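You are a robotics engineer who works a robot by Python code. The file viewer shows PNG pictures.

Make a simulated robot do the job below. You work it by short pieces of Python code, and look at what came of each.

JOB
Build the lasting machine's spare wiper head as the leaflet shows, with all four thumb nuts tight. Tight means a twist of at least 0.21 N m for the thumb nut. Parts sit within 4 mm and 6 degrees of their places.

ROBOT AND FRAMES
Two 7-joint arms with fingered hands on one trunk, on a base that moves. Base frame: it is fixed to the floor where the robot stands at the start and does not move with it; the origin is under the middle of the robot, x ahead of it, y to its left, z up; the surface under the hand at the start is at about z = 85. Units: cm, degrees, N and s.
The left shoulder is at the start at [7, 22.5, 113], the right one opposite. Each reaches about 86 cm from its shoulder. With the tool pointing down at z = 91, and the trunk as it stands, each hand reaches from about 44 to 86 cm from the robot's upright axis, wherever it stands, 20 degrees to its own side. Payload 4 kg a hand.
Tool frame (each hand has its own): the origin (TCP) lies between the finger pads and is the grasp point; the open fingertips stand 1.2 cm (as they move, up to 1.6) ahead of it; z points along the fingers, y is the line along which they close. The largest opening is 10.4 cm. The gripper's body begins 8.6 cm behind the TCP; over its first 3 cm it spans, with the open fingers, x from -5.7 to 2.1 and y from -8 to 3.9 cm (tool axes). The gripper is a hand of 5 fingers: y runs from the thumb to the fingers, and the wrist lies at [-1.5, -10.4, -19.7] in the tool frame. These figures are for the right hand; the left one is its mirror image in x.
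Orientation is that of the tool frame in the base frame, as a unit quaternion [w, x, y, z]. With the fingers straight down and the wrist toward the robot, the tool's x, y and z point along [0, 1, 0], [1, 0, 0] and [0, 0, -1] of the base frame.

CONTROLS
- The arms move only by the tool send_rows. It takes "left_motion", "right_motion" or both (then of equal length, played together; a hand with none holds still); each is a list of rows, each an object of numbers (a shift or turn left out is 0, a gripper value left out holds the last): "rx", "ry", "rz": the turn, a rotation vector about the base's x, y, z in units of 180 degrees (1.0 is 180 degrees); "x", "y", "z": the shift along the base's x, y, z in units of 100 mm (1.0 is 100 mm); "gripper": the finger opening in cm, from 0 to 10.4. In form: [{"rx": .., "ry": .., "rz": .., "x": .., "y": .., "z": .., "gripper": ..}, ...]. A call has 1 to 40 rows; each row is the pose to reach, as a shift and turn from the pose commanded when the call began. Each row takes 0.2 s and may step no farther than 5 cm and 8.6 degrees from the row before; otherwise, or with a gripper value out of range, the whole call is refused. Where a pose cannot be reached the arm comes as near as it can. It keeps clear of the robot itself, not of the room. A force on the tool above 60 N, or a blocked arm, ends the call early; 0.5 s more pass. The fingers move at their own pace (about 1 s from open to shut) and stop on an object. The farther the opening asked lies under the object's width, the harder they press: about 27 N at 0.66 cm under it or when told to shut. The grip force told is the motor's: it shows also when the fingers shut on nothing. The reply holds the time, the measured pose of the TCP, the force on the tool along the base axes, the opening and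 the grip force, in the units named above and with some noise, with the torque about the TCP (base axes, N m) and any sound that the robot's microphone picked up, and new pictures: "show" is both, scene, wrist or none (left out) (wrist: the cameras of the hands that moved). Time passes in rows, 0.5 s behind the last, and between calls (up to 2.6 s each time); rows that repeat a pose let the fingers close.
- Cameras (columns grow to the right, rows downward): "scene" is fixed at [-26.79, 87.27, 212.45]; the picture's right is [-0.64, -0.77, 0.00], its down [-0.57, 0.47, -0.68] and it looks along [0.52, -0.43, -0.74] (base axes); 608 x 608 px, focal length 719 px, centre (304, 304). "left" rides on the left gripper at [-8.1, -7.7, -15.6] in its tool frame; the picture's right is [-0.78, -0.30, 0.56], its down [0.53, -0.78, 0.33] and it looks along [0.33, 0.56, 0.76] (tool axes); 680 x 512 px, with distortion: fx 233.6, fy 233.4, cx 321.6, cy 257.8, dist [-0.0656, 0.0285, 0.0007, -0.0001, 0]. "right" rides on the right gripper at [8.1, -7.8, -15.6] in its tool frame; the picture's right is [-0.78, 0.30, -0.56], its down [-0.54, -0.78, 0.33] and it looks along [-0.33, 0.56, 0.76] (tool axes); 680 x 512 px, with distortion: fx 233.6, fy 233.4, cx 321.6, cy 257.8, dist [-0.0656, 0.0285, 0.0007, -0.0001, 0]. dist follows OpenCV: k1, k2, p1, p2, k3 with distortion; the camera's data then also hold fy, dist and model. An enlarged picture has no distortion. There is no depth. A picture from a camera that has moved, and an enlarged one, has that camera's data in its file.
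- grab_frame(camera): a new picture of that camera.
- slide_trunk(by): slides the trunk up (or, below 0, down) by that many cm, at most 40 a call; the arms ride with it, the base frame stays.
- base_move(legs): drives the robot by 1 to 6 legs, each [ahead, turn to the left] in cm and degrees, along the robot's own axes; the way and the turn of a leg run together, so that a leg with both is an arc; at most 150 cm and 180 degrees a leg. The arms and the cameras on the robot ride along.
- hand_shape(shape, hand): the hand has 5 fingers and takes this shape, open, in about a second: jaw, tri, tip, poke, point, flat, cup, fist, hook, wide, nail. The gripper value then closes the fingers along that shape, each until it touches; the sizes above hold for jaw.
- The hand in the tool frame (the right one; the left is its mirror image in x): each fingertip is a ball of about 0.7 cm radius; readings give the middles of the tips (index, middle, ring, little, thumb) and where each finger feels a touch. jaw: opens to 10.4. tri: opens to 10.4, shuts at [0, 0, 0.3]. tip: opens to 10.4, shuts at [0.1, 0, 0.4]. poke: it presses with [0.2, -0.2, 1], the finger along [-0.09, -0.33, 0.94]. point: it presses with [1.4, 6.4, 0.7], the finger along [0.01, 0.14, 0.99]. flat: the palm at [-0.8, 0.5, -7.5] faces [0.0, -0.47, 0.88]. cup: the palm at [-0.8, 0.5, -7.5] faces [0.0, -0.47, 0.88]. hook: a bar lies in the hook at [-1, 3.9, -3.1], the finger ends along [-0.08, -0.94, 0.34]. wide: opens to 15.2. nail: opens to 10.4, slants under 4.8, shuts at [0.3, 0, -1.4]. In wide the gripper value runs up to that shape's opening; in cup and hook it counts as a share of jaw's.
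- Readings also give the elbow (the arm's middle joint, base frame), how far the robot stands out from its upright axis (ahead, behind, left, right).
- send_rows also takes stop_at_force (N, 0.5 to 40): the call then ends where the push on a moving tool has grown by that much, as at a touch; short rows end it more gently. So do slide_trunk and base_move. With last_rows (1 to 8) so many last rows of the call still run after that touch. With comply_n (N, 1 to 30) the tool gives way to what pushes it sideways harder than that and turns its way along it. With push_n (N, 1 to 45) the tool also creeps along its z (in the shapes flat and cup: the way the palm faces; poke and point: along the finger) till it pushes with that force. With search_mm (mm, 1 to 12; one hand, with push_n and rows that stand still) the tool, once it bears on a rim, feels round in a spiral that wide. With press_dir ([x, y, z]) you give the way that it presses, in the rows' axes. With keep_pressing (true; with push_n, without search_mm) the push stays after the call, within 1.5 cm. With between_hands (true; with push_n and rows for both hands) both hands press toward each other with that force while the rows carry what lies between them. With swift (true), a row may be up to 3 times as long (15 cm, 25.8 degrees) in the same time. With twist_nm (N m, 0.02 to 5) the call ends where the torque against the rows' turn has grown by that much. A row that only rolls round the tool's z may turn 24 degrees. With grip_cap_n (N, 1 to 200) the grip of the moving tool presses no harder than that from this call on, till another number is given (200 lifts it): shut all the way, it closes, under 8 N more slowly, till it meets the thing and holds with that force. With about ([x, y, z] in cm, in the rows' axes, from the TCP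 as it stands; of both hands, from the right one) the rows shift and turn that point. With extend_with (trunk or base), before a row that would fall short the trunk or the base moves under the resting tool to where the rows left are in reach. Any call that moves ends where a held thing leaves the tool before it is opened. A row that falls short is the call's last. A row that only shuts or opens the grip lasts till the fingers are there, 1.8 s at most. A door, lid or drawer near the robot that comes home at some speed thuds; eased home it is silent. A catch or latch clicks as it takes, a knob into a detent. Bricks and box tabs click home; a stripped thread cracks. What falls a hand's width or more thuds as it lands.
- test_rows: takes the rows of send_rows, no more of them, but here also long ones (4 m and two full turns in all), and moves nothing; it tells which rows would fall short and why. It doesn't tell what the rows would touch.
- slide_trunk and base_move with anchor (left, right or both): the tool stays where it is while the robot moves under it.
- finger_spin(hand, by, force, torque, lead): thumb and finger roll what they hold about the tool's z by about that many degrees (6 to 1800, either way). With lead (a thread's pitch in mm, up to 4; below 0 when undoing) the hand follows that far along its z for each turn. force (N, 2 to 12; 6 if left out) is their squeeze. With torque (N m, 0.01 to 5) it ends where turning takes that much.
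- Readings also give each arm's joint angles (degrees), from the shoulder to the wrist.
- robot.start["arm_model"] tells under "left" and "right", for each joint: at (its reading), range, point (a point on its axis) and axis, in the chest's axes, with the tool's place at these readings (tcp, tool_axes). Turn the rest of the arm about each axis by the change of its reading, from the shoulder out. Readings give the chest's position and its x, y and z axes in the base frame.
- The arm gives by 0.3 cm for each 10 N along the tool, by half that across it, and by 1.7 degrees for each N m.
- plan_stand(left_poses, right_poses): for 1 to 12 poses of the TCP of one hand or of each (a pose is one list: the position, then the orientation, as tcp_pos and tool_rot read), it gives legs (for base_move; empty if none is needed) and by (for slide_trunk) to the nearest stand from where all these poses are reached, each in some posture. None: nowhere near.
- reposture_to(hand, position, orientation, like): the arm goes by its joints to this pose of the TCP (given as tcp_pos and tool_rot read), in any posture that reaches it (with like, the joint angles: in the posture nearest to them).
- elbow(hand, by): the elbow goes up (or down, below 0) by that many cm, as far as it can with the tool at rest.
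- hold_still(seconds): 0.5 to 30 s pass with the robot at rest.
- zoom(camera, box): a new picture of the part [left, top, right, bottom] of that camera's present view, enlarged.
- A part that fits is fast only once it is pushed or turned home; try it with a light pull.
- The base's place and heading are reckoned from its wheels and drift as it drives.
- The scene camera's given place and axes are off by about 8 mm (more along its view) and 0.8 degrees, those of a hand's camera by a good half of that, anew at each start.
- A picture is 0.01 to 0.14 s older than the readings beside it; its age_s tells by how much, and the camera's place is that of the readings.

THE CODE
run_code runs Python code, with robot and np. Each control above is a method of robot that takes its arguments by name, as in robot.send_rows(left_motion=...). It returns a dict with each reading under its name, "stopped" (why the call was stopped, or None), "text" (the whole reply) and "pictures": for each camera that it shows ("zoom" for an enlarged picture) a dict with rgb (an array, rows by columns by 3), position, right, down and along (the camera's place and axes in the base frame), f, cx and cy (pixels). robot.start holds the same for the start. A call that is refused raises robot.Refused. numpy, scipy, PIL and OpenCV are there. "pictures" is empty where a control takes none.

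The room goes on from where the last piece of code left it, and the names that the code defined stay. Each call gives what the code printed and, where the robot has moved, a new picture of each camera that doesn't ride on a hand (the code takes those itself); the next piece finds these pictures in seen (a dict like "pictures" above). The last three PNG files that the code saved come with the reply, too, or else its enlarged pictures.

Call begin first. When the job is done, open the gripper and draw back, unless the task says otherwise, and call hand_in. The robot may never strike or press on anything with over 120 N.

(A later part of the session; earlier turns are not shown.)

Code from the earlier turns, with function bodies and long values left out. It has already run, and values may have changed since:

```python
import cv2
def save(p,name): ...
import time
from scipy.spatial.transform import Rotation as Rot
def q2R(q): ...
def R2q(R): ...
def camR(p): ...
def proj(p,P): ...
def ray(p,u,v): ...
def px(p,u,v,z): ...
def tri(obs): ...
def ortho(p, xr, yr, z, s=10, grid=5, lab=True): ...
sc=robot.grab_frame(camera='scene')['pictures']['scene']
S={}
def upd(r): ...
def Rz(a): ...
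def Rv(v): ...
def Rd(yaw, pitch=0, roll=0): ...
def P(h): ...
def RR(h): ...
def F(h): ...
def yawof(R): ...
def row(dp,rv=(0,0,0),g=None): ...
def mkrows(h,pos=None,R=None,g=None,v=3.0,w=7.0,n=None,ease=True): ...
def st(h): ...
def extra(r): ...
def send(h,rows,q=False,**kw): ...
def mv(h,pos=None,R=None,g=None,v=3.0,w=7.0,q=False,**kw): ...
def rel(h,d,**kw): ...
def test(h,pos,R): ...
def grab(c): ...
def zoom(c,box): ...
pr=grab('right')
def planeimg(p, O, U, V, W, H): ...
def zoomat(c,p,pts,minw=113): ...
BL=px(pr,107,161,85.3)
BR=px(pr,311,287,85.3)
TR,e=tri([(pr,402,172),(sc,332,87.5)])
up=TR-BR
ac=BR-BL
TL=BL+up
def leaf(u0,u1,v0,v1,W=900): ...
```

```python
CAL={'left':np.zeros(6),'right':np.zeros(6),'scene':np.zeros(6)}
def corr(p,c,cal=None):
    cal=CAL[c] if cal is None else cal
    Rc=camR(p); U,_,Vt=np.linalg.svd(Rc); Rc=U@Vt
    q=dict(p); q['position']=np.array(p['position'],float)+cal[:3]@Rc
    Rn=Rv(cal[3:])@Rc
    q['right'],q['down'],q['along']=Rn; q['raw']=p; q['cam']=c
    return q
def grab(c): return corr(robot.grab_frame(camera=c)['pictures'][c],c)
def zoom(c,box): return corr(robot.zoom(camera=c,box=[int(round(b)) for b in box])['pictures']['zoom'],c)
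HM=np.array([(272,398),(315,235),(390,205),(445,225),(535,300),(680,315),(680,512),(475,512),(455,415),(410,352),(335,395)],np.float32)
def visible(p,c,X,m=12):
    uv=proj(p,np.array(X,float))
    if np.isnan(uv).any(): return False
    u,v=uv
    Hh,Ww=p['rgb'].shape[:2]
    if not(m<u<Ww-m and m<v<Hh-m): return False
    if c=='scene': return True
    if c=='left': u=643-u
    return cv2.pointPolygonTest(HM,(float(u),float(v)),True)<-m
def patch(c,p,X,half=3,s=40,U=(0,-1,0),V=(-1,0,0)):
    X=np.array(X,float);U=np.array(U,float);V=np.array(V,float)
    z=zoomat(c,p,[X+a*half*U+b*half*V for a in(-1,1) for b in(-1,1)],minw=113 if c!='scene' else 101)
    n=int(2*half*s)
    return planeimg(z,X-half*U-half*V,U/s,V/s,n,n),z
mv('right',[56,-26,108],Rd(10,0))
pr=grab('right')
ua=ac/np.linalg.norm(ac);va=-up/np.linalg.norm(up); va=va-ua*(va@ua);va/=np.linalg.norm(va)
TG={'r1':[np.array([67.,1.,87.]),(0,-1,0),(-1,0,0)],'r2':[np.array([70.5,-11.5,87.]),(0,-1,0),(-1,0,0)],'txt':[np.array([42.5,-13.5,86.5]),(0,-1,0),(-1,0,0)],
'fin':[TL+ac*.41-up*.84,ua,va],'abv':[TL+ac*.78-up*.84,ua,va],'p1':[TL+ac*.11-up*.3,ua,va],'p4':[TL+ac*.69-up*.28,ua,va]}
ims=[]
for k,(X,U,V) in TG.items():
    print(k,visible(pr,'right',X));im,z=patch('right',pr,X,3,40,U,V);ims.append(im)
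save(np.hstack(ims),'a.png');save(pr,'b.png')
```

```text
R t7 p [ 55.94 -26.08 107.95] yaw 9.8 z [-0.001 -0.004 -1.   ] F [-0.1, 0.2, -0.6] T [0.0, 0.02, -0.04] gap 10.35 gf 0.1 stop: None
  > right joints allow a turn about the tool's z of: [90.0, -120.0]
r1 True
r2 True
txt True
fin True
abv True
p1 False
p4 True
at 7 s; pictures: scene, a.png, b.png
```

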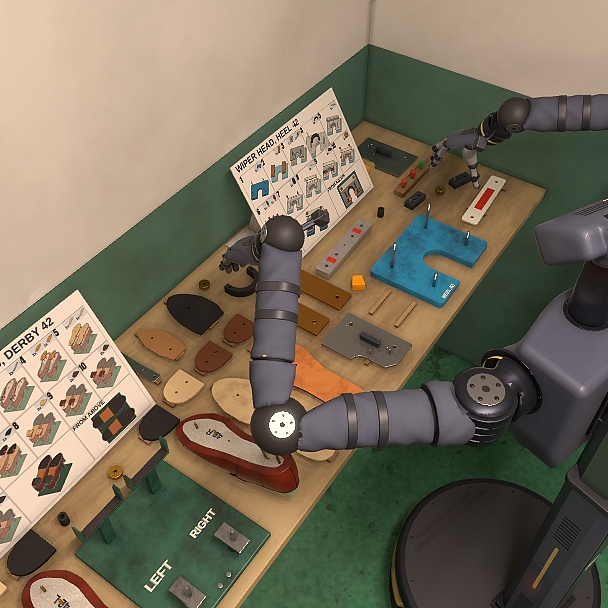

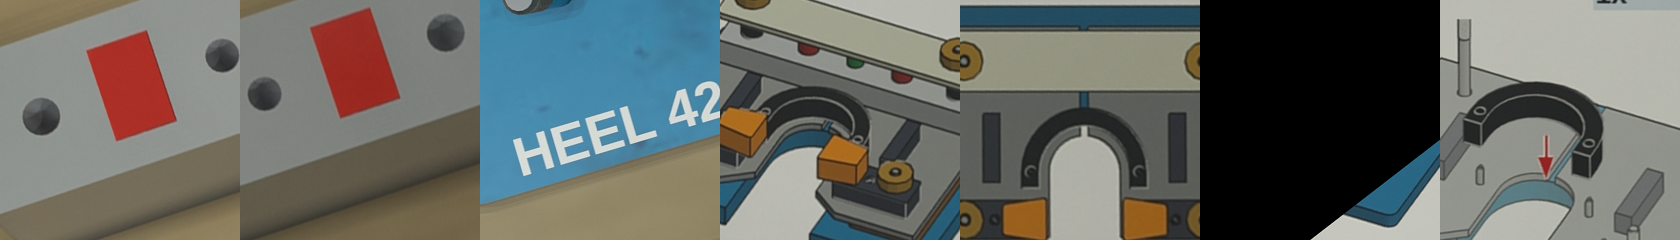

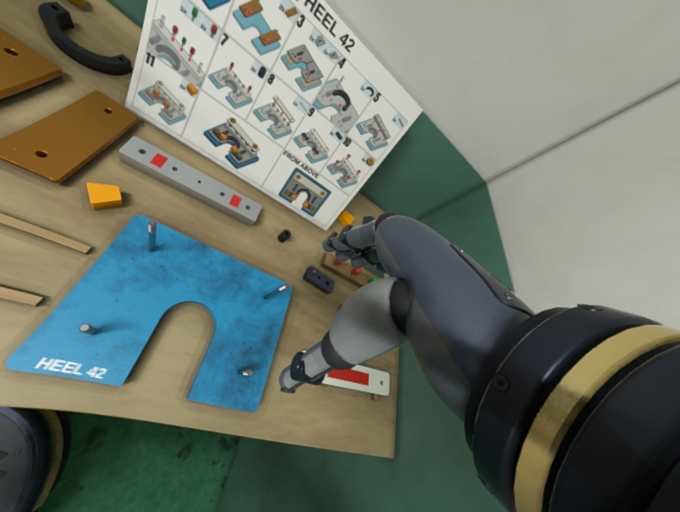

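```python
del TG['p1']
TG['r1'][0]=np.array([67.8,0.7,87.]);TG['r2'][0]=np.array([71.9,-11.4,87.]);TG['txt'][0]=np.array([42.1,-14.1,86.5])
DATA=[]
def collect(h):
    upd(robot.hold_still(seconds=0.5))
    p=grab(h);got=[]
    for k,(X,U,V) in TG.items():
        if visible(p,h,X,25):
            im,z=patch(h,p,X,3,40,U,V);DATA.append((h,len(VIEWS),k,z['raw']));got.append(k)
    VIEWS.append((h,P(h),RR(h)));print(h,len(VIEWS),P(h).round(1),got,S[h+'_joint angles'])
VIEWS=[]
t0=time.time()
collect('right')
for pos,R in [([58,-18,103],Rd(40,0)),([62,-12,104],Rd(65,-5,15)),([62,-25,103],Rd(10,15,0)),([60,-30,105],Rd(0,0,25)),([58,-18,103],Rd(-25,0,10)),([58,-12,102],Rd(0,-10,-15)),([58,-10,102],Rd(15,20,-20)),([56,-18,112],Rd(20,5,5))]:
    t=robot.test_rows(right_motion=mkrows('right',pos,R))
    if not t['text'].startswith('every'): print('skip',pos,t['text'][:200]);continue
    mv('right',pos,R,q=True);collect('right')
print(time.time()-t0)
```

```text
right 1 [ 55.9 -26.1 107.8] ['r1', 'r2', 'txt', 'fin', 'abv', 'p4'] [-29.1, 134.1, 34.0, 105.1, 104.7, -45.9, 35.5]
  > right joints allow a turn about the tool's z of: [80.0, -60.0]
right 2 [ 58.2 -17.9 103. ] ['r1', 'txt'] [-48.6, 136.4, 48.8, 97.8, 116.9, -40.5, 0.8]
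skip [62, -12, 104] right hand would fall short: row 4, 5 (row 4: joint 1, 2 at its end (1 is at the shoulder); short by 0.4 cm and 2.0 degrees; another posture of the arm reaches the last pose; with extend_with the robo
  > right joints allow a turn about the tool's z of: [90.0, -10.0]
right 3 [ 62.  -25.  103.2] ['r1', 'r2', 'fin', 'abv', 'p4'] [-40.0, 132.8, 34.0, 107.2, 68.0, -29.5, 64.1]
  > right joints allow a turn about the tool's z of: [110.0, -60.0]
right 4 [ 59.9 -30.1 104.9] ['r1', 'r2', 'txt', 'fin', 'abv', 'p4'] [-43.2, 120.5, 41.6, 93.3, 118.9, -40.0, 27.5]
  > right joints allow a turn about the tool's z of: [30.0, -140.0]
right 5 [ 58.  -18.  103.1] ['r1', 'r2', 'fin', 'abv', 'p4'] [-41.8, 146.6, 43.4, 108.2, 83.3, -56.1, 100.3]
skip [58, -12, 102] right hand would fall short: row 4, 5, 6 (row 4: joint 1, 2 at its end (1 is at the shoulder); short by 0.3 cm and 2.0 degrees; another posture of the arm reaches the last pose; with extend_with the r
skip [58, -10, 102] right hand would fall short: row 8 (row 8: joint 1, 2 at its end (1 is at the shoulder); short by 0.7 cm and 3.0 degrees; another posture of the arm reaches the last pose; with extend_with the robot l
  > right joints allow a turn about the tool's z of: [70.0, -100.0]
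right 6 [ 56.  -18.  111.8] ['r1', 'r2', 'txt', 'fin'] [-42.9, 130.4, 59.7, 104.1, 101.9, -52.0, 34.1]
49.17203760147095
at 18 s; pictures: scene, 102_zoom.png, 103_zoom.png, 104_zoom.png
```

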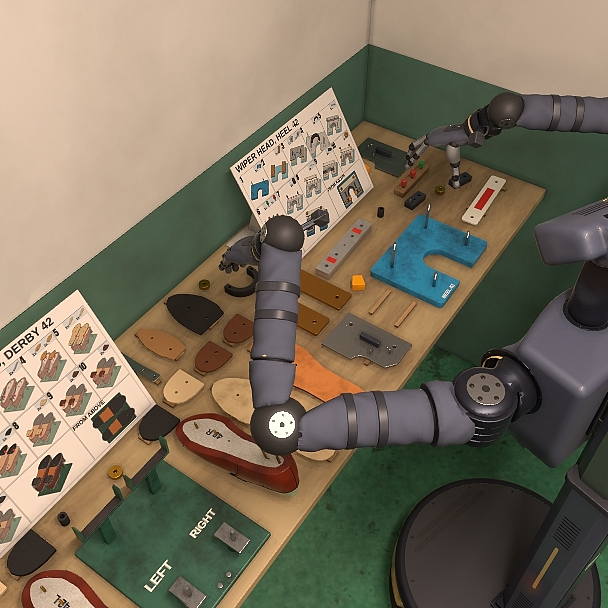

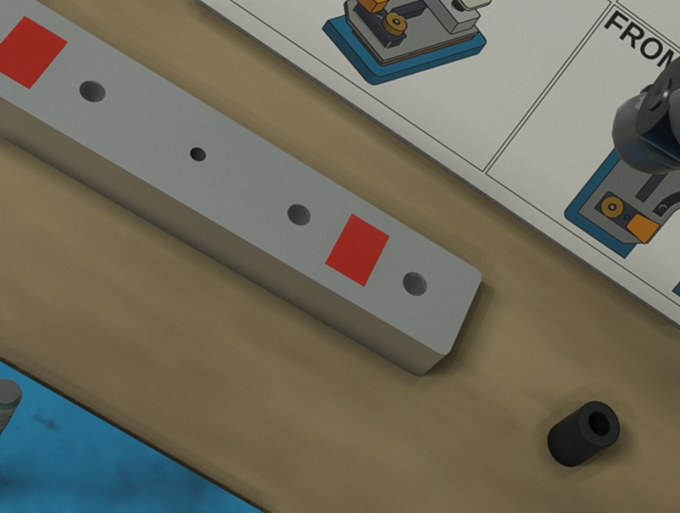

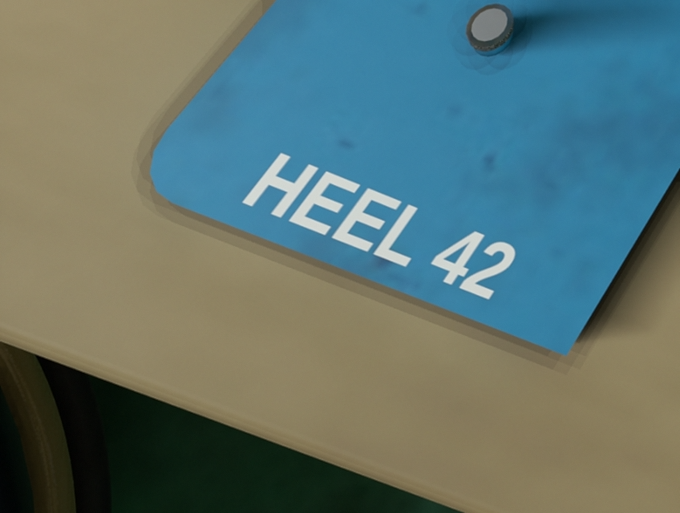

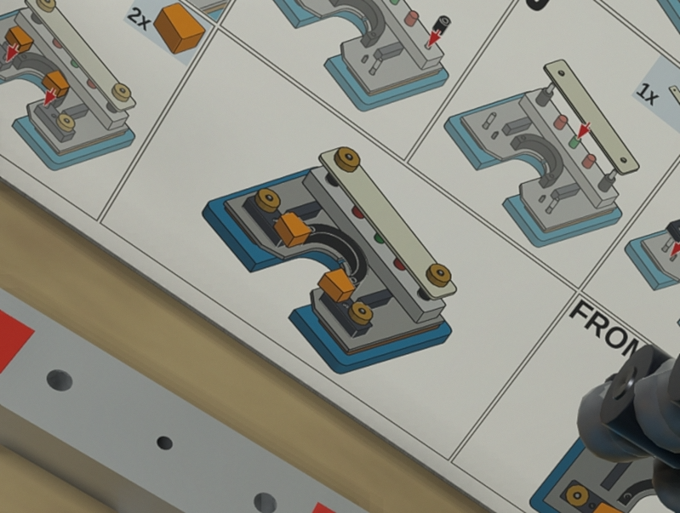

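```python
for pos,R in [([60,-26,101],Rd(30,10,10)),([56,-34,104],Rd(45,0,0)),([62,-30,100],Rd(20,25,-15))]:
    t=robot.test_rows(right_motion=mkrows('right',pos,R))
    if not t['text'].startswith('every'): print('skip',pos,t['text'][:200]);continue
    mv('right',pos,R,q=True);collect('right')
mv('right',[52,-35,110],Rd(10),q=True)
for pos,R in [([58,10,106],Rd(0,0)),([60,6,103],Rd(-25,0,0)),([60,4,103],Rd(-50,0,0)),([62,8,102],Rd(15,15,0)),([62,8,103],Rd(-10,10,-25)),([60,2,102],Rd(35,0,0)),([60,0,102],Rd(10,20,20)),([58,0,108],Rd(-15,-5,-10))]:
    t=robot.test_rows(left_motion=mkrows('left',pos,R))
    if not t['text'].startswith('every'): print('skip',pos,t['text'][:200]);continue
    mv('left',pos,R,q=True);collect('left')
save(grab('left'),'a.png')
```

```text
> right joints allow a turn about the tool's z of: [120.0, -50.0]
right 7 [ 60.1 -26.2 101.1] ['r1', 'r2', 'fin', 'p4'] [-55.1, 121.0, 51.1, 94.5, 122.8, -35.1, -8.7]
  > right joints allow a turn about the tool's z of: [160.0, -90.0]
right 8 [ 56.  -34.1 104.1] ['r1', 'r2', 'txt', 'fin', 'p4'] [-47.0, 117.1, 50.4, 89.1, 126.0, -57.5, -30.4]
  > right joints allow a turn about the tool's z of: [130.0, -160.0]
right 9 [ 62.  -29.8 100. ] ['r1', 'r2', 'fin', 'abv', 'p4'] [-52.8, 117.2, 44.6, 113.6, 33.2, -35.0, 65.6]
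  > right joints allow a turn about the tool's z of: [130.0, -120.0]
  > left joints allow a turn about the tool's z of: [140.0, -120.0]
left 10 [ 58.   10.2 106.1] ['r1', 'r2', 'fin', 'abv'] [92.9, 31.6, -69.9, 100.2, 62.0, -95.5, 62.1]
  > left joints allow a turn about the tool's z of: [110.0, -140.0]
left 11 [ 60.1   6.  102.9] ['r1', 'r2', 'fin', 'abv', 'p4'] [87.6, 29.4, -68.6, 94.2, 66.4, -80.6, 37.0]
  > left joints allow a turn about the tool's z of: [80.0, -150.0]
left 12 [ 60.    4.  102.8] ['txt', 'abv', 'p4'] [86.6, 27.4, -66.0, 86.2, 80.8, -75.7, 6.9]
  > left joints allow a turn about the tool's z of: [210.0, -120.0]
left 13 [ 61.9   8.  102.1] ['r1', 'r2', 'fin', 'abv'] [85.9, 24.3, -74.7, 101.4, 36.1, -99.6, 79.8]
  > left joints allow a turn about the tool's z of: [130.0, -150.0]
left 14 [ 62.   8. 103.] ['r1', 'r2', 'fin', 'abv', 'p4'] [76.5, 41.0, -61.5, 100.5, 64.5, -61.2, 53.3]
  > left joints allow a turn about the tool's z of: [170.0, -60.0]
left 15 [ 60.    1.9 102.1] ['r1', 'r2', 'fin', 'abv'] [94.4, 8.9, -79.6, 80.7, 55.5, -109.8, 97.1]
  > left joints allow a turn about the tool's z of: [160.0, -50.0]
left 16 [ 60.2   0.  101.8] ['r1', 'r2', 'fin', 'abv', 'p4'] [105.3, 3.0, -100.9, 88.3, 49.4, -102.8, 87.3]
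  > left joints allow a turn about the tool's z of: [110.0, -100.0]
left 17 [ 57.9   0.  108.1] ['r2', 'txt', 'abv', 'p4'] [100.8, 23.0, -77.2, 87.7, 79.8, -80.3, 54.8]
at 43 s; pictures: scene, a.png
```

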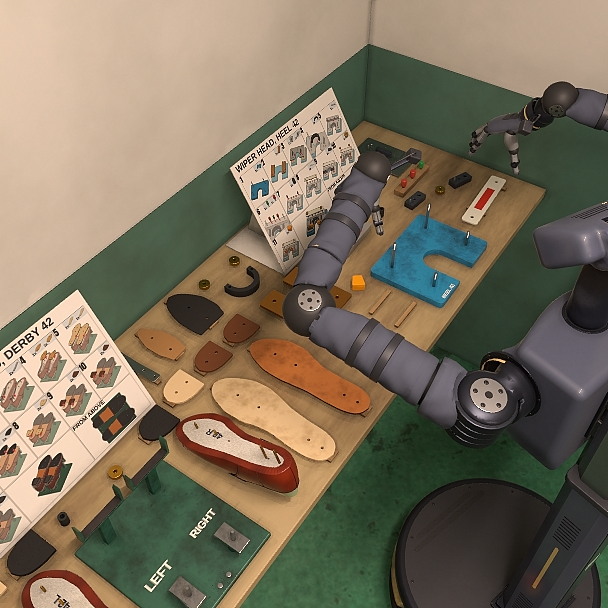

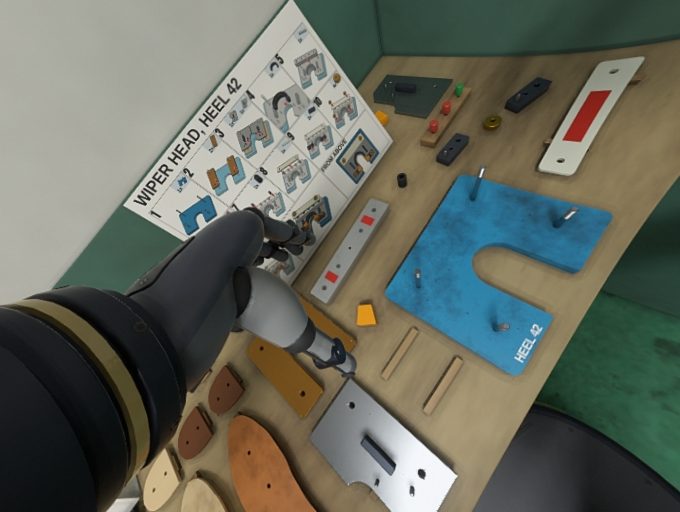

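```python
from scipy.optimize import least_squares
def pim(z,k,half,s=40):
    X,U,V=TG[k];U=np.array(U,float);V=np.array(V,float);n=int(2*half*s)
    return planeimg(z,X-half*U-half*V,U/s,V/s,n,n)
def gray(im,k):
    im=im.astype(np.float32)
    return cv2.GaussianBlur(im[...,0]-im[...,1] if k in('r1','r2') else im[...,0] if k=='txt' else im.mean(2),(0,0),1.5)
def matchall():
    OBS=[]
    for k in TG:
        L=[d for d in DATA if d[2]==k]
        hf=1.5 if k in('r1','r2') else 1.0 if k=='txt' else 2.0
        ref=gray(pim(corr(L[0][3],L[0][0]),k,hf),k)
        for h,vi,_,raw in L:
            z=corr(raw,h);big=gray(pim(z,k,hf+2.5),k)
            m=cv2.matchTemplate(big,ref,cv2.TM_CCOEFF_NORMED);_,sc_,_,loc=cv2.minMaxLoc(m)
            Wm=np.array([[1,0,loc[0]],[0,1,loc[1]]],np.float32)
            try: cc,Wm=cv2.findTransformECC(ref,big,Wm,cv2.MOTION_AFFINE,(3,100,1e-6),None,1)
            except Exception as e: print('fail',k,vi);continue
            c=Wm@np.array([hf*40-.5,hf*40-.5,1]);off=(c+.5)/40-(hf+2.5)
            X,U,V=TG[k];uv=proj(z,X+off[0]*np.array(U)+off[1]*np.array(V))
            if cc>0.93: OBS.append((h,vi,k,raw,uv))
            else: print('low',k,vi,round(cc,2))
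    return OBS
def solve(OBS):
    ks=list(TG)
    def res(x):
        o=[]
        for h,vi,k,raw,uv in OBS:
            z=corr(raw,h,x[:6] if h=='left' else x[6:12]);i=ks.index(k)
            o+=list((proj(z,x[12+3*i:15+3*i])-uv)/raw['f']*30)
        return np.r_[o,x[:12]*0.02]
    x0=np.r_[CAL['left'],CAL['right'],np.concatenate([TG[k][0] for k in ks])]
    s=least_squares(res,x0,loss='soft_l1',f_scale=0.05)
    r=res(s.x)[:-12].reshape(-1,2);print('rms',np.sqrt((r**2).mean()))
    cov=np.linalg.inv(s.jac.T@s.jac)*(r**2).mean();print('sd',np.sqrt(np.diag(cov)).round(3))
    CAL['left']=s.x[:6];CAL['right']=s.x[6:12];print(CAL)
    for i,k in enumerate(ks): TG[k][0]=s.x[12+3*i:15+3*i];print(k,TG[k][0].round(2))
    return r
for it in range(2):
    OBS=matchall();r=solve(OBS)
for vi in range(len(VIEWS)): print(vi,[(o[2],list(e.round(2))) for o,e in zip(OBS,r.tolist() and r) if o[1]==vi].__repr__().replace('np.float64',''))
```

```text
rms 0.051626049668738745
sd [0.105 0.11  0.058 0.139 0.131 0.112 0.088 0.109 0.056 0.126 0.117 0.106
 0.043 0.043 0.065 0.046 0.034 0.064 0.041 0.045 0.092 0.064 0.039 0.063
 0.077 0.044 0.068 0.105 0.049 0.049]
{'left': array([ 0.20065931,  0.09693909, -1.02192066,  0.75097304, -0.07269169,
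       -0.05295344]), 'right': array([ 0.19659839, -0.00740381, -0.07464138, -0.17423812, -0.17021695,
       -0.56529481]), 'scene': array([0., 0., 0., 0., 0., 0.])}
r1 [68.29  0.68 87.29]
r2 [ 72.29 -11.51  87.29]
txt [ 42.46 -14.13  87.32]
fin [80.05 -4.37 90.  ]
abv [ 84.2  -19.33  89.96]
p4 [ 91.53 -13.67 104.91]
rms 0.051664280928565724
sd [0.105 0.11  0.058 0.139 0.131 0.112 0.089 0.109 0.056 0.126 0.117 0.106
 0.043 0.043 0.065 0.046 0.034 0.064 0.041 0.045 0.092 0.064 0.039 0.063
 0.077 0.044 0.068 0.105 0.05  0.049]
{'left': array([ 0.20041009,  0.09738536, -1.02192697,  0.74991866, -0.07322508,
       -0.05272274]), 'right': array([ 0.19648884, -0.00805784, -0.07473849, -0.17361515, -0.17065762,
       -0.56360663]), 'scene': array([0., 0., 0., 0., 0., 0.])}
r1 [68.29  0.67 87.29]
r2 [ 72.29 -11.54  87.29]
txt [ 42.42 -14.18  87.32]
fin [80.06 -4.38 90.01]
abv [ 84.2  -19.32  89.97]
p4 [ 91.54 -13.69 104.92]
0 [('r1', [(0.01), (0.01)]), ('r2', [(0.02), (0.02)]), ('txt', [(0.0), (0.08)]), ('fin', [(0.01), (-0.0)]), ('abv', [(-0.0), (-0.01)]), ('p4', [(0.02), (0.0)])]
1 [('r1', [(-0.02), (-0.01)]), ('txt', [(0.03), (-0.02)])]
2 [('r1', [(-0.08), (-0.02)]), ('r2', [(-0.06), (-0.01)]), ('fin', [(-0.07), (-0.01)]), ('abv', [(-0.07), (-0.01)]), ('p4', [(-0.06), (-0.01)])]
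3 [('r1', [(0.09), (-0.05)]), ('r2', [(0.08), (-0.04)]), ('txt', [(0.03), (-0.06)]), ('fin', [(0.08), (-0.03)]), ('abv', [(0.05), (-0.02)]), ('p4', [(0.08), (-0.01)])]
4 [('r1', [(0.02), (0.06)]), ('r2', [(0.02), (0.04)]), ('fin', [(-0.01), (0.05)]), ('abv', [(-0.02), (0.04)]), ('p4', [(-0.03), (0.07)])]
5 [('r1', [(-0.04), (0.08)]), ('r2', [(-0.03), (0.09)]), ('txt', [(-0.08), (0.24)]), ('fin', [(-0.03), (0.06)])]
6 [('r1', [(-0.06), (0.01)]), ('r2', [(-0.02), (0.02)]), ('fin', [(-0.03), (0.0)]), ('p4', [(-0.01), (-0.03)])]
7 [('r1', [(-0.0), (-0.01)]), ('r2', [(0.02), (0.01)]), ('txt', [(-0.09), (-0.03)]), ('fin', [(0.02), (-0.01)]), ('p4', [(0.02), (-0.02)])]
8 [('r1', [(0.05), (-0.01)]), ('r2', [(0.05), (-0.02)]), ('fin', [(0.01), (-0.03)]), ('abv', [(0.0), (-0.03)]), ('p4', [(0.01), (-0.04)])]
9 [('r1', [(-0.03), (0.1)]), ('r2', [(-0.01), (0.08)]), ('fin', [(-0.02), (0.07)]), ('abv', [(-0.0), (0.07)])]
10 [('r1', [(0.01), (-0.03)]), ('r2', [(0.02), (-0.06)]), ('fin', [(0.0), (-0.03)]), ('abv', [(-0.0), (-0.05)]), ('p4', [(-0.02), (-0.04)])]
11 [('txt', [(-0.07), (-0.11)]), ('abv', [(-0.0), (0.04)]), ('p4', [(0.03), (0.08)])]
12 [('r1', [(-0.05), (-0.04)]), ('r2', [(-0.05), (-0.01)]), ('fin', [(-0.03), (-0.04)]), ('abv', [(-0.0), (-0.01)])]
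13 [('r1', [(0.02), (0.01)]), ('r2', [(0.04), (-0.01)]), ('fin', [(0.01), (0.01)]), ('abv', [(0.03), (-0.02)]), ('p4', [(0.02), (-0.01)])]
14 [('r1', [(0.12), (-0.05)]), ('r2', [(0.14), (-0.03)]), ('fin', [(0.12), (-0.06)]), ('abv', [(0.17), (-0.03)])]
15 [('r1', [(-0.01), (0.01)]), ('r2', [(-0.04), (0.08)]), ('fin', [(0.01), (0.03)]), ('abv', [(0.01), (0.08)]), ('p4', [(0.05), (-0.04)])]
16 [('r2', [(-0.04), (0.03)]), ('txt', [(-0.04), (0.04)]), ('abv', [(-0.05), (0.04)]), ('p4', [(-0.07), (0.07)])]
at 43 s; pictures: none, as the robot has not moved
```

```python
for i in range(5):
    r=upd(robot.hold_still(seconds=0.5));p=grab('left')
    im,z=patch('left',p,TG['r2'][0],2,40)
    g=gray(im,'r2');m=g>(g.max()+np.median(g))/2;ii,jj=np.nonzero(m)
    print(S['left_tcp_pos'],S['left_tool_rot'],p['raw']['position'],p['raw']['along'],z['raw']['along'],(ii.mean()/40).round(3),(jj.mean()/40).round(3),S['chest position'],S['robot x, y, heading'])
```

```text
[57.89, 0.04, 108.14] [0.02, 0.787, 0.609, -0.096] [ 50.44  -3.45 125.52] [ 0.5179  0.0636 -0.8531] [ 0.5179  0.0636 -0.8531] 1.931 2.164 [0.02, 0.15, 112.35] [-0.16, -0.3, -0.1]
[57.89, 0.03, 108.14] [0.02, 0.787, 0.609, -0.096] [ 50.44  -3.46 125.53] [ 0.518   0.0636 -0.8531] [ 0.518   0.0636 -0.8531] 1.926 2.149 [0.02, 0.14, 112.35] [-0.16, -0.3, -0.1]
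[57.88, 0.03, 108.14] [0.02, 0.787, 0.609, -0.096] [ 50.44  -3.46 125.53] [ 0.5179  0.0636 -0.8531] [ 0.5179  0.0636 -0.8531] 1.924 2.15 [0.02, 0.14, 112.35] [-0.16, -0.3, -0.1]
[57.89, 0.03, 108.14] [0.02, 0.787, 0.609, -0.096] [ 50.44  -3.46 125.53] [ 0.5179  0.0636 -0.8531] [ 0.5179  0.0636 -0.8531] 1.925 2.154 [0.02, 0.14, 112.35] [-0.16, -0.3, -0.1]
[57.89, 0.04, 108.14] [0.02, 0.787, 0.609, -0.096] [ 50.44  -3.46 125.53] [ 0.5179  0.0636 -0.8531] [ 0.5179  0.0636 -0.8531] 1.929 2.156 [0.02, 0.14, 112.35] [-0.16, -0.3, -0.1]
at 46 s; pictures: scene, 209_zoom.png, 212_zoom.png, 215_zoom.png
```

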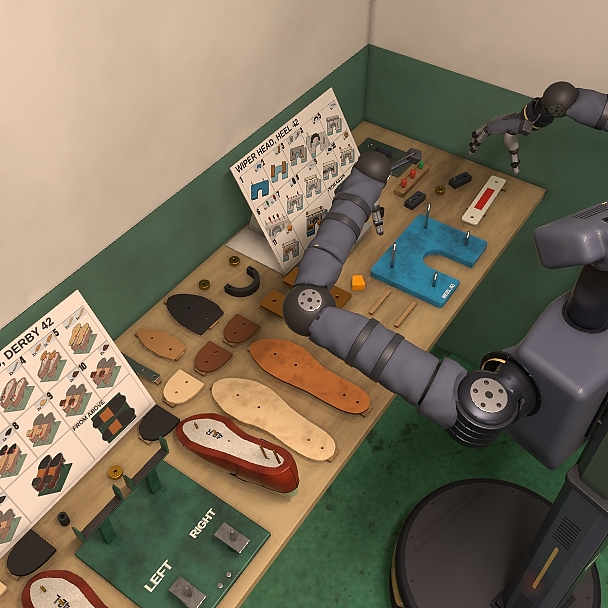

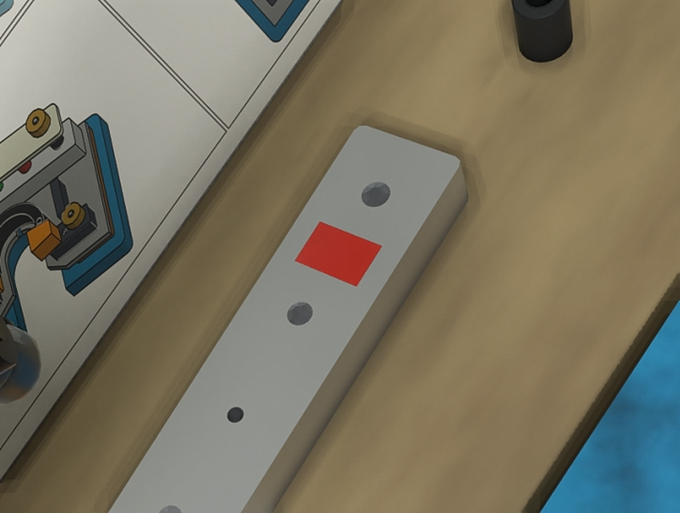

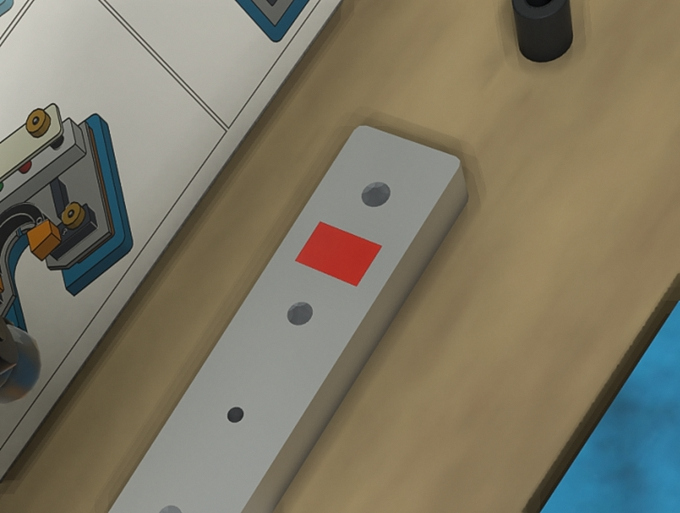

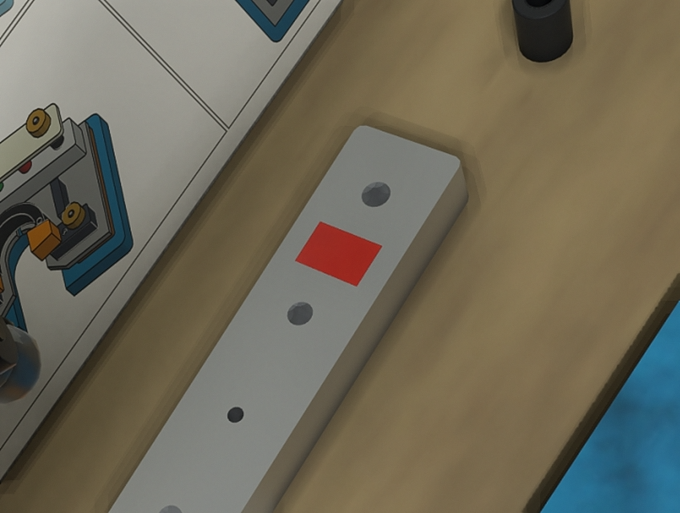

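```python
def tips(h): return P(h)+np.array(S[h+'_fingertips'])@RR(h).T
def mark(z,pts,rad=None,col=(255,0,0),im=None):
    im=np.ascontiguousarray(z['rgb']).copy() if im is None else im
    for X in np.array(pts,float).reshape(-1,3):
        uv=proj(z,X)
        if np.isnan(uv).any(): continue
        c=(int(round(uv[0]-.5)),int(round(uv[1]-.5)))
        cv2.drawMarker(im,c,col,cv2.MARKER_CROSS,7,1)
        if rad: cv2.circle(im,c,int(rad*z['f']/((X-z['position'])@z['along'])),col,1)
    return im
out=[]
for h in('left','right'):
    upd(robot.hand_shape(shape='tip',hand=h))
    send(h,[row([0,0,0],g=3)]*2)
    p=grab(h);z=zoomat(h,p,tips(h)[[0,4]],minw=140);print(S[h+'_fingertips'])
    im=mark(z,tips(h)[[0,4]],0.7);im=mark(z['raw'],tips(h)[[0,4]],0.7,(0,255,0),im);out.append(im)
save(np.hstack(out),'a.png')
save(np.hstack([grab('left')['rgb'],grab('right')['rgb']]),'b.png')
```

```text
L t49 p [5.7890e+01 4.0000e-02 1.0814e+02] yaw -15.0 z [-0.127 -0.148 -0.981] F [-0.4, -0.5, -0.9] T [-0.02, 0.01, -0.01] gap 3.13 gf 0.1 stop: None
  > left_mean force: [0.01, 0.07, -0.18]
  > right_mean force: [-0.01, 0.01, 0.13]
  > left joints allow a turn about the tool's z of: [110.0, -100.0]
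[[-0.01, 2.13, 0.48], [0.9, -0.48, -4.7], [2.54, -0.69, -5.56], [3.74, -0.79, -6.13], [0.05, -2.28, 0.34]]
R t52 p [ 51.97 -34.83 109.96] yaw 9.8 z [ 0.001  0.004 -1.   ] F [0.2, 0.1, 0.3] T [0.0, -0.02, 0.01] gap 3.15 gf 0.0 stop: None
  > left_mean force: [0.0, 0.0, -0.1]
  > right_mean force: [-0.1, -0.02, 0.0]
  > right joints allow a turn about the tool's z of: [120.0, -120.0]
[[-0.03, 2.27, 0.39], [-0.9, -0.37, -4.76], [-2.49, -0.69, -5.52], [-3.61, -0.78, -6.15], [-0.01, -2.31, 0.23]]
at 52 s; pictures: scene, a.png, b.png
```

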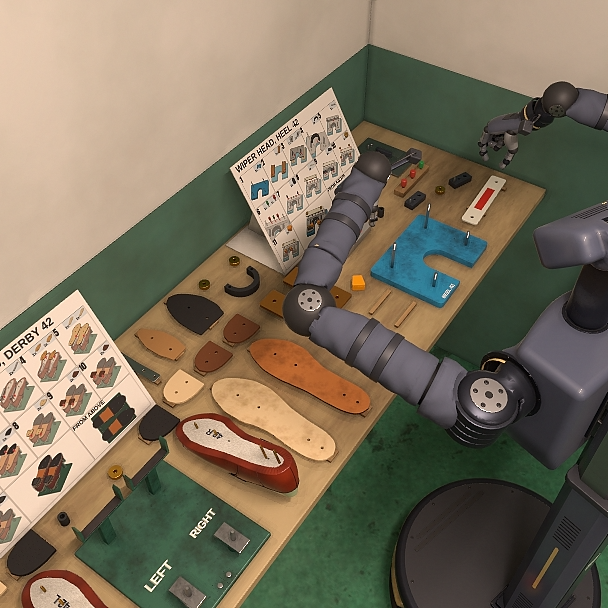

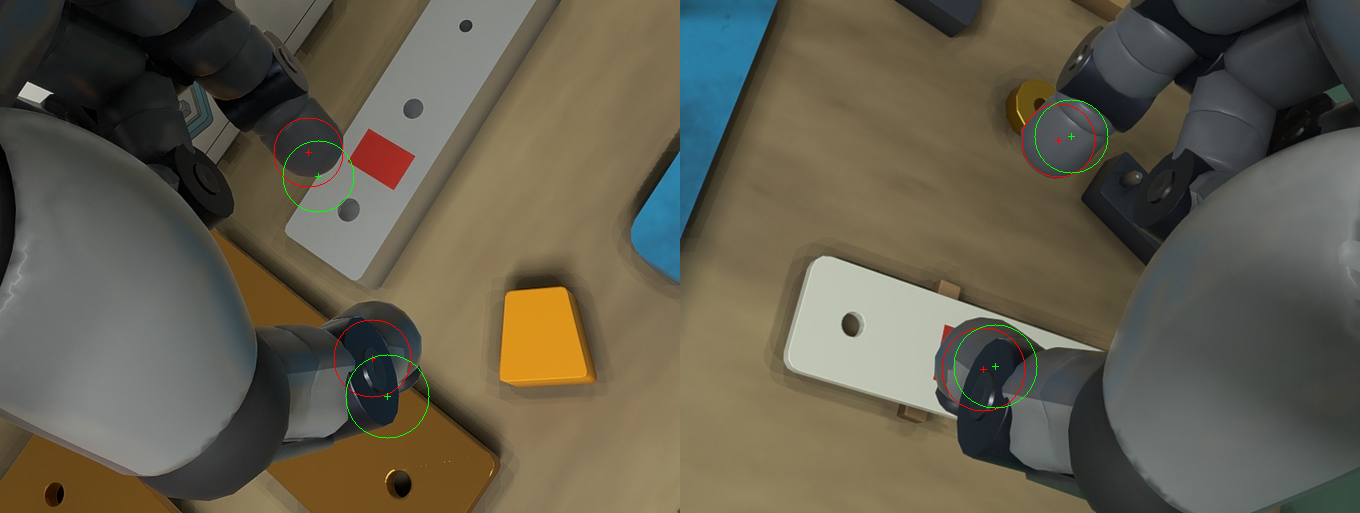

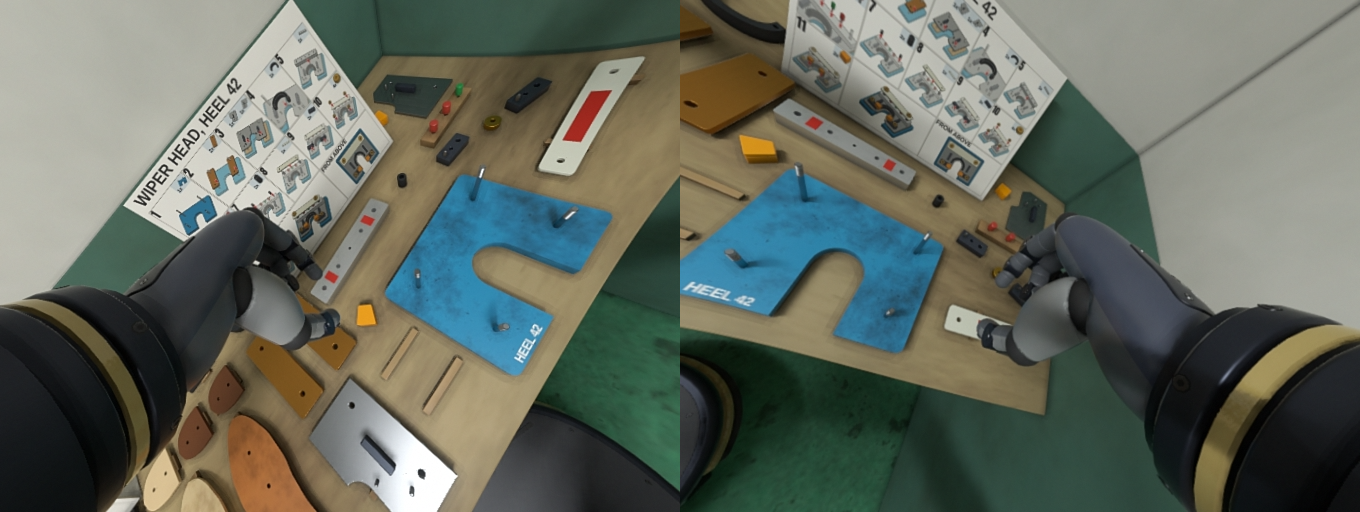

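```python
np.set_printoptions(suppress=True,linewidth=160)
AM=robot.start['arm_model']
def rotm(a,th):
    K=np.array([[0,-a[2],a[1]],[a[2],0,-a[0]],[-a[1],a[0],0]]);return np.eye(3)+np.sin(th)*K+(1-np.cos(th))*K@K
MOD={h:(np.array(AM[h]['at']),np.array(AM[h]['point']),np.array([np.array(a)/np.linalg.norm(a) for a in AM[h]['axis']]),np.array(AM[h]['tcp']),np.array(AM[h]['tool_axes']).T,np.array(AM[h]['range'])) for h in AM}
def fk(h,q):
    at,pt,ax,t0_,R0_,rg=MOD[h];R=np.eye(3);t=np.zeros(3);pts=[];axs=[]
    for i in range(7):
        pts.append(R@pt[i]+t);axs.append(R@ax[i])
        Ri=rotm(ax[i],np.radians(q[i]-at[i]));t=t+R@(pt[i]-Ri@pt[i]);R=R@Ri
    return R@t0_+t,R@R0_,np.array(pts),np.array(axs)
def chest(): return np.array(S['chest position'],float),np.array(S['chest axes'],float).T
def ik(h,pos,R,q0,C=None,it=60,center=0.0):
    c,Rc=chest() if C is None else C
    p=Rc.T@(np.array(pos,float)-c);Rt=Rc.T@R;q=np.array(q0,float);rg=MOD[h][5]
    for k in range(it):
        t,Rr,pts,axs=fk(h,q)
        e=np.r_[p-t,20*Rot.from_matrix(Rt@Rr.T).as_rotvec()]
        J=np.vstack([np.cross(axs,t-pts).T,20*axs.T])
        w=np.ones(7)
        for rep in range(2):
            Jw=J*w;Ji=Jw.T@np.linalg.inv(Jw@Jw.T+0.3*np.eye(6));dq=np.degrees(Ji@e)
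            if center and k<it-8:
                u=(q-rg.mean(1))/(rg[:,1]-rg[:,0])*2
                dq=dq+w*((np.eye(7)-Ji@Jw)@(-center*u**5*10))
            hit=((q+dq<rg[:,0])&(q<=rg[:,0]+1e-6))|((q+dq>rg[:,1])&(q>=rg[:,1]-1e-6))
            if not hit.any():break
            w=w*~hit
        m=np.abs(dq).max()
        if m>15:dq*=15/m
        q=np.clip(q+dq,rg[:,0],rg[:,1])
        if not center and np.linalg.norm(e)<0.01:break
    t,Rr,pts,axs=fk(h,q);e=np.r_[p-t,20*Rot.from_matrix(Rt@Rr.T).as_rotvec()]
    return q,np.linalg.norm(e),np.minimum(q-rg[:,0],rg[:,1]-q).min(),Rc@pts[3]+c
for h in('left','right'):
    t,Rr,pts,_=fk(h,S[h+'_joint angles']);c,Rc=chest();print(Rc@t+c,P(h),Rc@pts[3]+c,S[h+'_elbow'])
qL=[90,40,-65,100,60,-80,40]
for zc in(113,123,133,143):
    print('chest',zc)
    for pos in([55,0,90],[55,25,90],[70,10,90],[50,-15,90],[75,25,88]):
        o=''
        for yaw in range(-150,121,30):
            q,e,m,el=ik('left',pos,Rd(yaw),qL,(np.array([0,0,zc]),np.eye(3)),center=1)
            o+=' %4d:%s'%(yaw,'%3d'%m if e<0.1 else '  -')
        print(pos,o)
```

```text
[ 57.89564569   0.26511313 108.11192933] [ 57.89   0.04 108.14] [ 37.50105176  33.74239555 118.62464345] [37.47, 33.82, 118.57]
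[ 52.00651063 -34.73475853 110.05846774] [ 51.97 -34.83 109.96] [ 14.30542948 -51.76491813 125.57420591] [14.1, -52.07, 125.55]
chest 113
[55, 0, 90]  -150: 12 -120: 28  -90: 43  -60: 48  -30: 40    0: 30   30: 21   60: 15   90:  8  120:  0
[55, 25, 90]  -150:  6 -120: 18  -90: 33  -60: 48  -30: 35    0: 29   30: 24   60: 15   90: 12  120:  6
[70, 10, 90]  -150:  - -120:  -  -90:  -  -60: 43  -30: 48    0: 43   30: 29   60: 18   90:  -  120:  -
[50, -15, 90]  -150:  5 -120: 19  -90: 28  -60: 30  -30: 26    0: 17   30:  6   60:  -   90:  -  120:  -
[75, 25, 88]  -150:  - -120:  -  -90:  -  -60:  -  -30: 43    0: 53   30: 40   60: 28   90:  -  120:  -
chest 123
[55, 0, 90]  -150: 16 -120: 32  -90: 44  -60: 49  -30: 45    0: 32   30: 18   60: 12   90:  8  120:  2
[55, 25, 90]  -150: 11 -120: 23  -90: 39  -60: 52  -30: 40    0: 34   30: 29   60: 15   90: 11  120:  4
[70, 10, 90]  -150:  - -120:  -  -90:  -  -60: 39  -30: 45    0: 43   30: 35   60: 21   90:  -  120:  -
[50, -15, 90]  -150:  - -120: 18  -90: 27  -60: 29  -30: 25    0: 17   30:  7   60:  -   90:  -  120:  -
[75, 25, 88]  -150:  - -120:  -  -90:  -  -60:  -  -30: 32    0: 47   30: 43   60: 19   90:  -  120:  -
chest 133
[55, 0, 90]  -150:  - -120: 29  -90: 40  -60: 46  -30: 45    0: 39   30: 22   60: 11   90:  8  120:  -
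[55, 25, 90]  -150: 14 -120: 26  -90: 44  -60: 63  -30: 50    0: 44   30: 37   60: 19   90:  9  120:  9
[70, 10, 90]  -150:  - -120:  -  -90:  -  -60: 20  -30: 39    0: 37   30: 28   60:  -   90:  -  120:  -
[50, -15, 90]  -150:  - -120: 11  -90: 23  -60: 27  -30: 24    0: 16   30:  5   60:  -   90:  -  120:  -
[75, 25, 88]  -150:  - -120:  -  -90:  -  -60:  -  -30:  -    0: 26   30: 21   60:  -   90:  -  120:  -
chest 143
[55, 0, 90]  -150:  - -120:  -  -90: 31  -60: 39  -30: 39    0: 33   30: 23   60: 11   90:  -  120:  -
[55, 25, 90]  -150:  - -120:  -  -90: 40  -60: 61  -30: 67    0: 60   30: 48   60: 29   90: 18  120: 14
[70, 10, 90]  -150:  - -120:  -  -90:  -  -60:  -  -30:  -    0: 24   30:  -   60:  -   90:  -  120:  -
[50, -15, 90]  -150:  - -120:  -  -90: 14  -60: 21  -30: 19    0: 11   30:  -   60:  -   90:  -  120:  -
[75, 25, 88]  -150:  - -120:  -  -90:  -  -60:  -  -30:  -    0:  -   30:  -   60:  -   90:  -  120:  -
at 52 s; pictures: none, as the robot has not moved
```

```python
def ogrid(im,X,half,s,step=1):
    ov=im.copy();n=im.shape[0]
    for x in np.arange(np.ceil((X[0]-half)/step)*step,X[0]+half,step):
        v=int(round((X[0]+half-x)*s-.5));cv2.line(ov,(0,v),(n,v),(255,255,255),1)
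    for y in np.arange(np.ceil((X[1]-half)/step)*step,X[1]+half,step):
        u=int(round((X[1]+half-y)*s-.5));cv2.line(ov,(u,0),(u,n),(255,255,255),1)
    im=cv2.addWeighted(ov,.18,im,.82,0)
    for x in np.arange(np.ceil((X[0]-half)/step)*step,X[0]+half,step):
        v=int(round((X[0]+half-x)*s-.5));cv2.putText(im,'%g'%x,(2,v-2),0,.4,(255,255,0),1)
    for y in np.arange(np.ceil((X[1]-half)/step)*step,X[1]+half,step):
        u=int(round((X[1]+half-y)*s-.5));cv2.putText(im,'%g'%y,(u+2,12),0,.4,(0,255,255),1)
    return im
def gam(im,g=0.7): return (255*(im/255.)**g).astype(np.uint8)
def crop(z,X,half=2.0,n=340):
    # upright view centred on X (virtual camera, world z is up); returns a picture dict
    X=np.array(X,float);o=z['position'];a=X-o;d=np.linalg.norm(a);a/=d
    r=np.cross(a,[0,0,1.]);r/=np.linalg.norm(r);dn=np.cross(a,r);s=n/2/half
    im=planeimg(z,X-half*r-half*dn,r/s,dn/s,n,n)
    return dict(rgb=im,position=o,right=r,down=dn,along=a,f=s*d,cx=n/2,cy=n/2)
def view(c,X,half=2.0,n=340,p=None):
    p=grab(c) if p is None else p;X=np.array(X,float)
    a=X-p['position'];a/=np.linalg.norm(a);r=np.cross(a,[0,0,1.]);r/=np.linalg.norm(r);dn=np.cross(a,r)
    z=zoomat(c,p,[X+i*half*r+j*half*dn for i in(-1,1) for j in(-1,1)],minw=113 if c!='scene' else 101)
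    return crop(z,X,half,n)
mv('left',[54,4,106],Rd(0),g=8)
mv('right',[52,-32,106],Rd(25),g=8)
pl=grab('left');pr=grab('right')
save(np.hstack([pl['rgb'],pr['rgb']]),'a.png')
```

```text
L t53 p [ 53.86   4.07 106.02] yaw -0.0 z [ 0.003  0.006 -1.   ] F [-0.2, -0.3, -0.4] T [0.04, 0.01, -0.01] gap 7.77 gf 0.0 stop: None
  > left joints allow a turn about the tool's z of: [160.0, -120.0]
R t54 p [ 51.99 -32.27 106.06] yaw 25.2 z [-0.003 -0.001 -1.   ] F [0.7, -1.0, 0.6] T [0.0, 0.01, 0.0] gap 7.74 gf 0.0 stop: None
  > right joints allow a turn about the tool's z of: [140.0, -130.0]
at 54 s; pictures: scene, a.png
```

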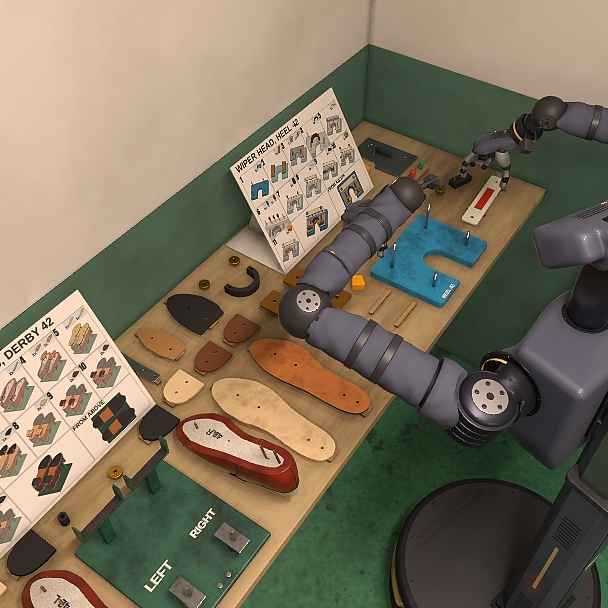

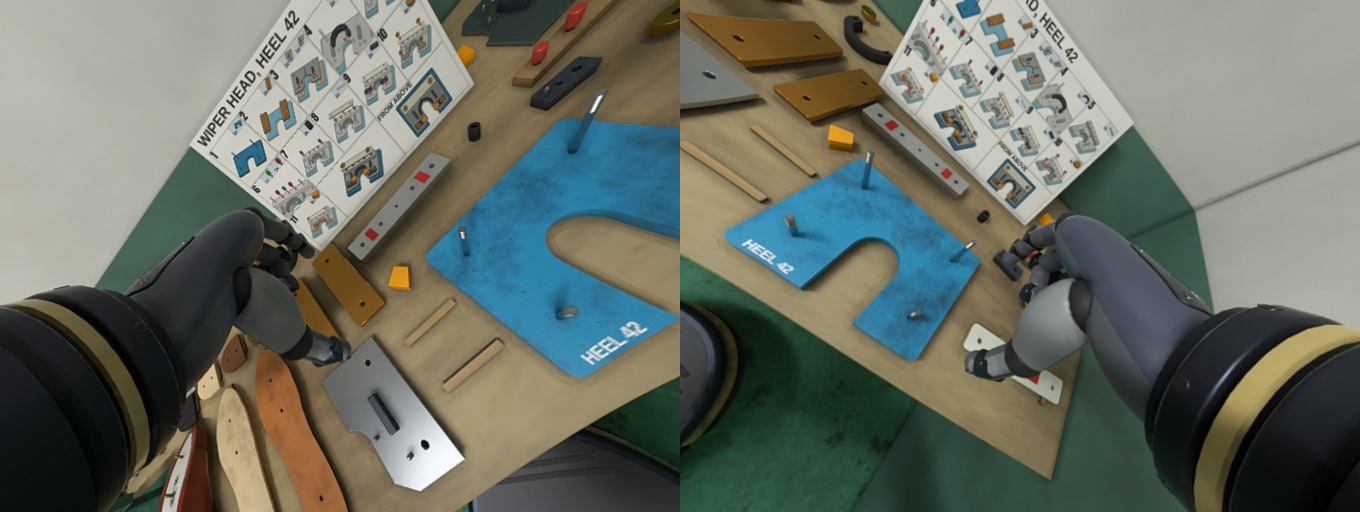

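```python
g={'RL':tri([(pl,461,230),(pr,871-680,154)])[0],'RR':tri([(pl,603,92),(pr,972-680,243)])[0],'FL':tri([(pl,572,311),(pr,790-680,218)])[0],'FR':px(pr,917-680,313,91.8)}
print(g)
VL={k:view('left',X-[0,0,1],2,320,pl) for k,X in g.items() if k!='FR'}
VR={k:view('right',X-[0,0,1],2,320,pr) for k,X in g.items()}
save(np.vstack([np.hstack([v['rgb'] for v in VL.values()]+[np.zeros((320,320,3),np.uint8)]),np.hstack([v['rgb'] for v in VR.values()])]),'a.png')
```

```text
{'RL': array([57.049232  , -9.444389  , 94.81974244]), 'RR': array([ 61.60515959, -26.20453184,  95.25264098]), 'FL': array([ 45.96248581, -12.67089187,  91.62190233]), 'FR': array([ 50.61216719, -29.44204268,  91.8       ])}
at 54 s; pictures: a.png
```

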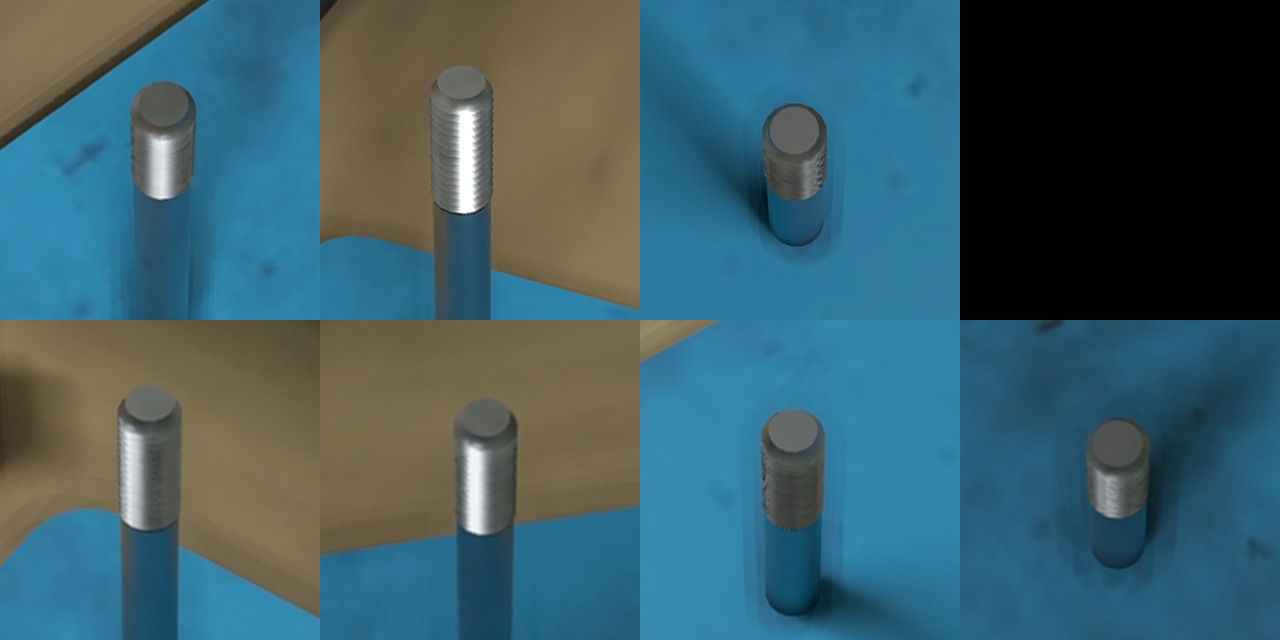

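```python
ST={}
for k,a,b in[('RL',(163.5,104.5),(150.5,84.5)),('RR',(141.5,82.5),(166.5,97.5)),('FL',(154.5,130.5),(153.5,111.5))]:
    ST[k],e=tri([(VL[k],*a),(VR[k],*b)]);print(k,ST[k].round(2),e)
ST['FR']=px(VR['FR'],158.5,122.5,ST['FL'][2]);print(ST['FR'])
for a,b in[('RL','RR'),('FL','FR'),('RL','FL'),('RR','FR')]:
    d=ST[a]-ST[b];print(a,b,np.linalg.norm(d[:2]).round(2),np.degrees(np.arctan2(d[1],d[0])).round(2))
def top(c,X,half=4,s=None,p=None,step=1,n=640):
    p=grab(c) if p is None else p
    s=n/2/half if s is None else s
    im,z=patch(c,p,X,half,s)
    return ogrid(im,np.array(X,float),half,s,step) if step else im
mv('left',[58,22,104],Rd(10),g=8)
pl=grab('left')
save(np.hstack([top('left',[63,14.5,86],11,p=pl,n=760),top('left',[44,11,86],11,p=pl,n=760)]),'a.png');save(pl,'b.png')
```

```text
RL [56.96 -9.47 95.38] [np.float64(0.09), np.float64(0.09)]
RR [ 61.89 -26.27  95.3 ] [np.float64(0.08), np.float64(0.08)]
FL [ 45.96 -12.68  91.94] [np.float64(0.08), np.float64(0.08)]
[ 50.74985885 -29.44367713  91.94044918]
RL RR 17.51 106.34
FL FR 17.44 105.96
RL FL 11.46 16.23
RR FR 11.58 15.89
L t56 p [ 58.07  22.15 103.97] yaw 10.0 z [-0.005 -0.006 -1.   ] F [-0.7, -0.3, -0.2] T [-0.02, -0.01, 0.02] gap 7.76 gf 0.2 stop: None
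  > left joints allow a turn about the tool's z of: [140.0, -130.0]
at 56 s; pictures: scene, a.png, b.png
```

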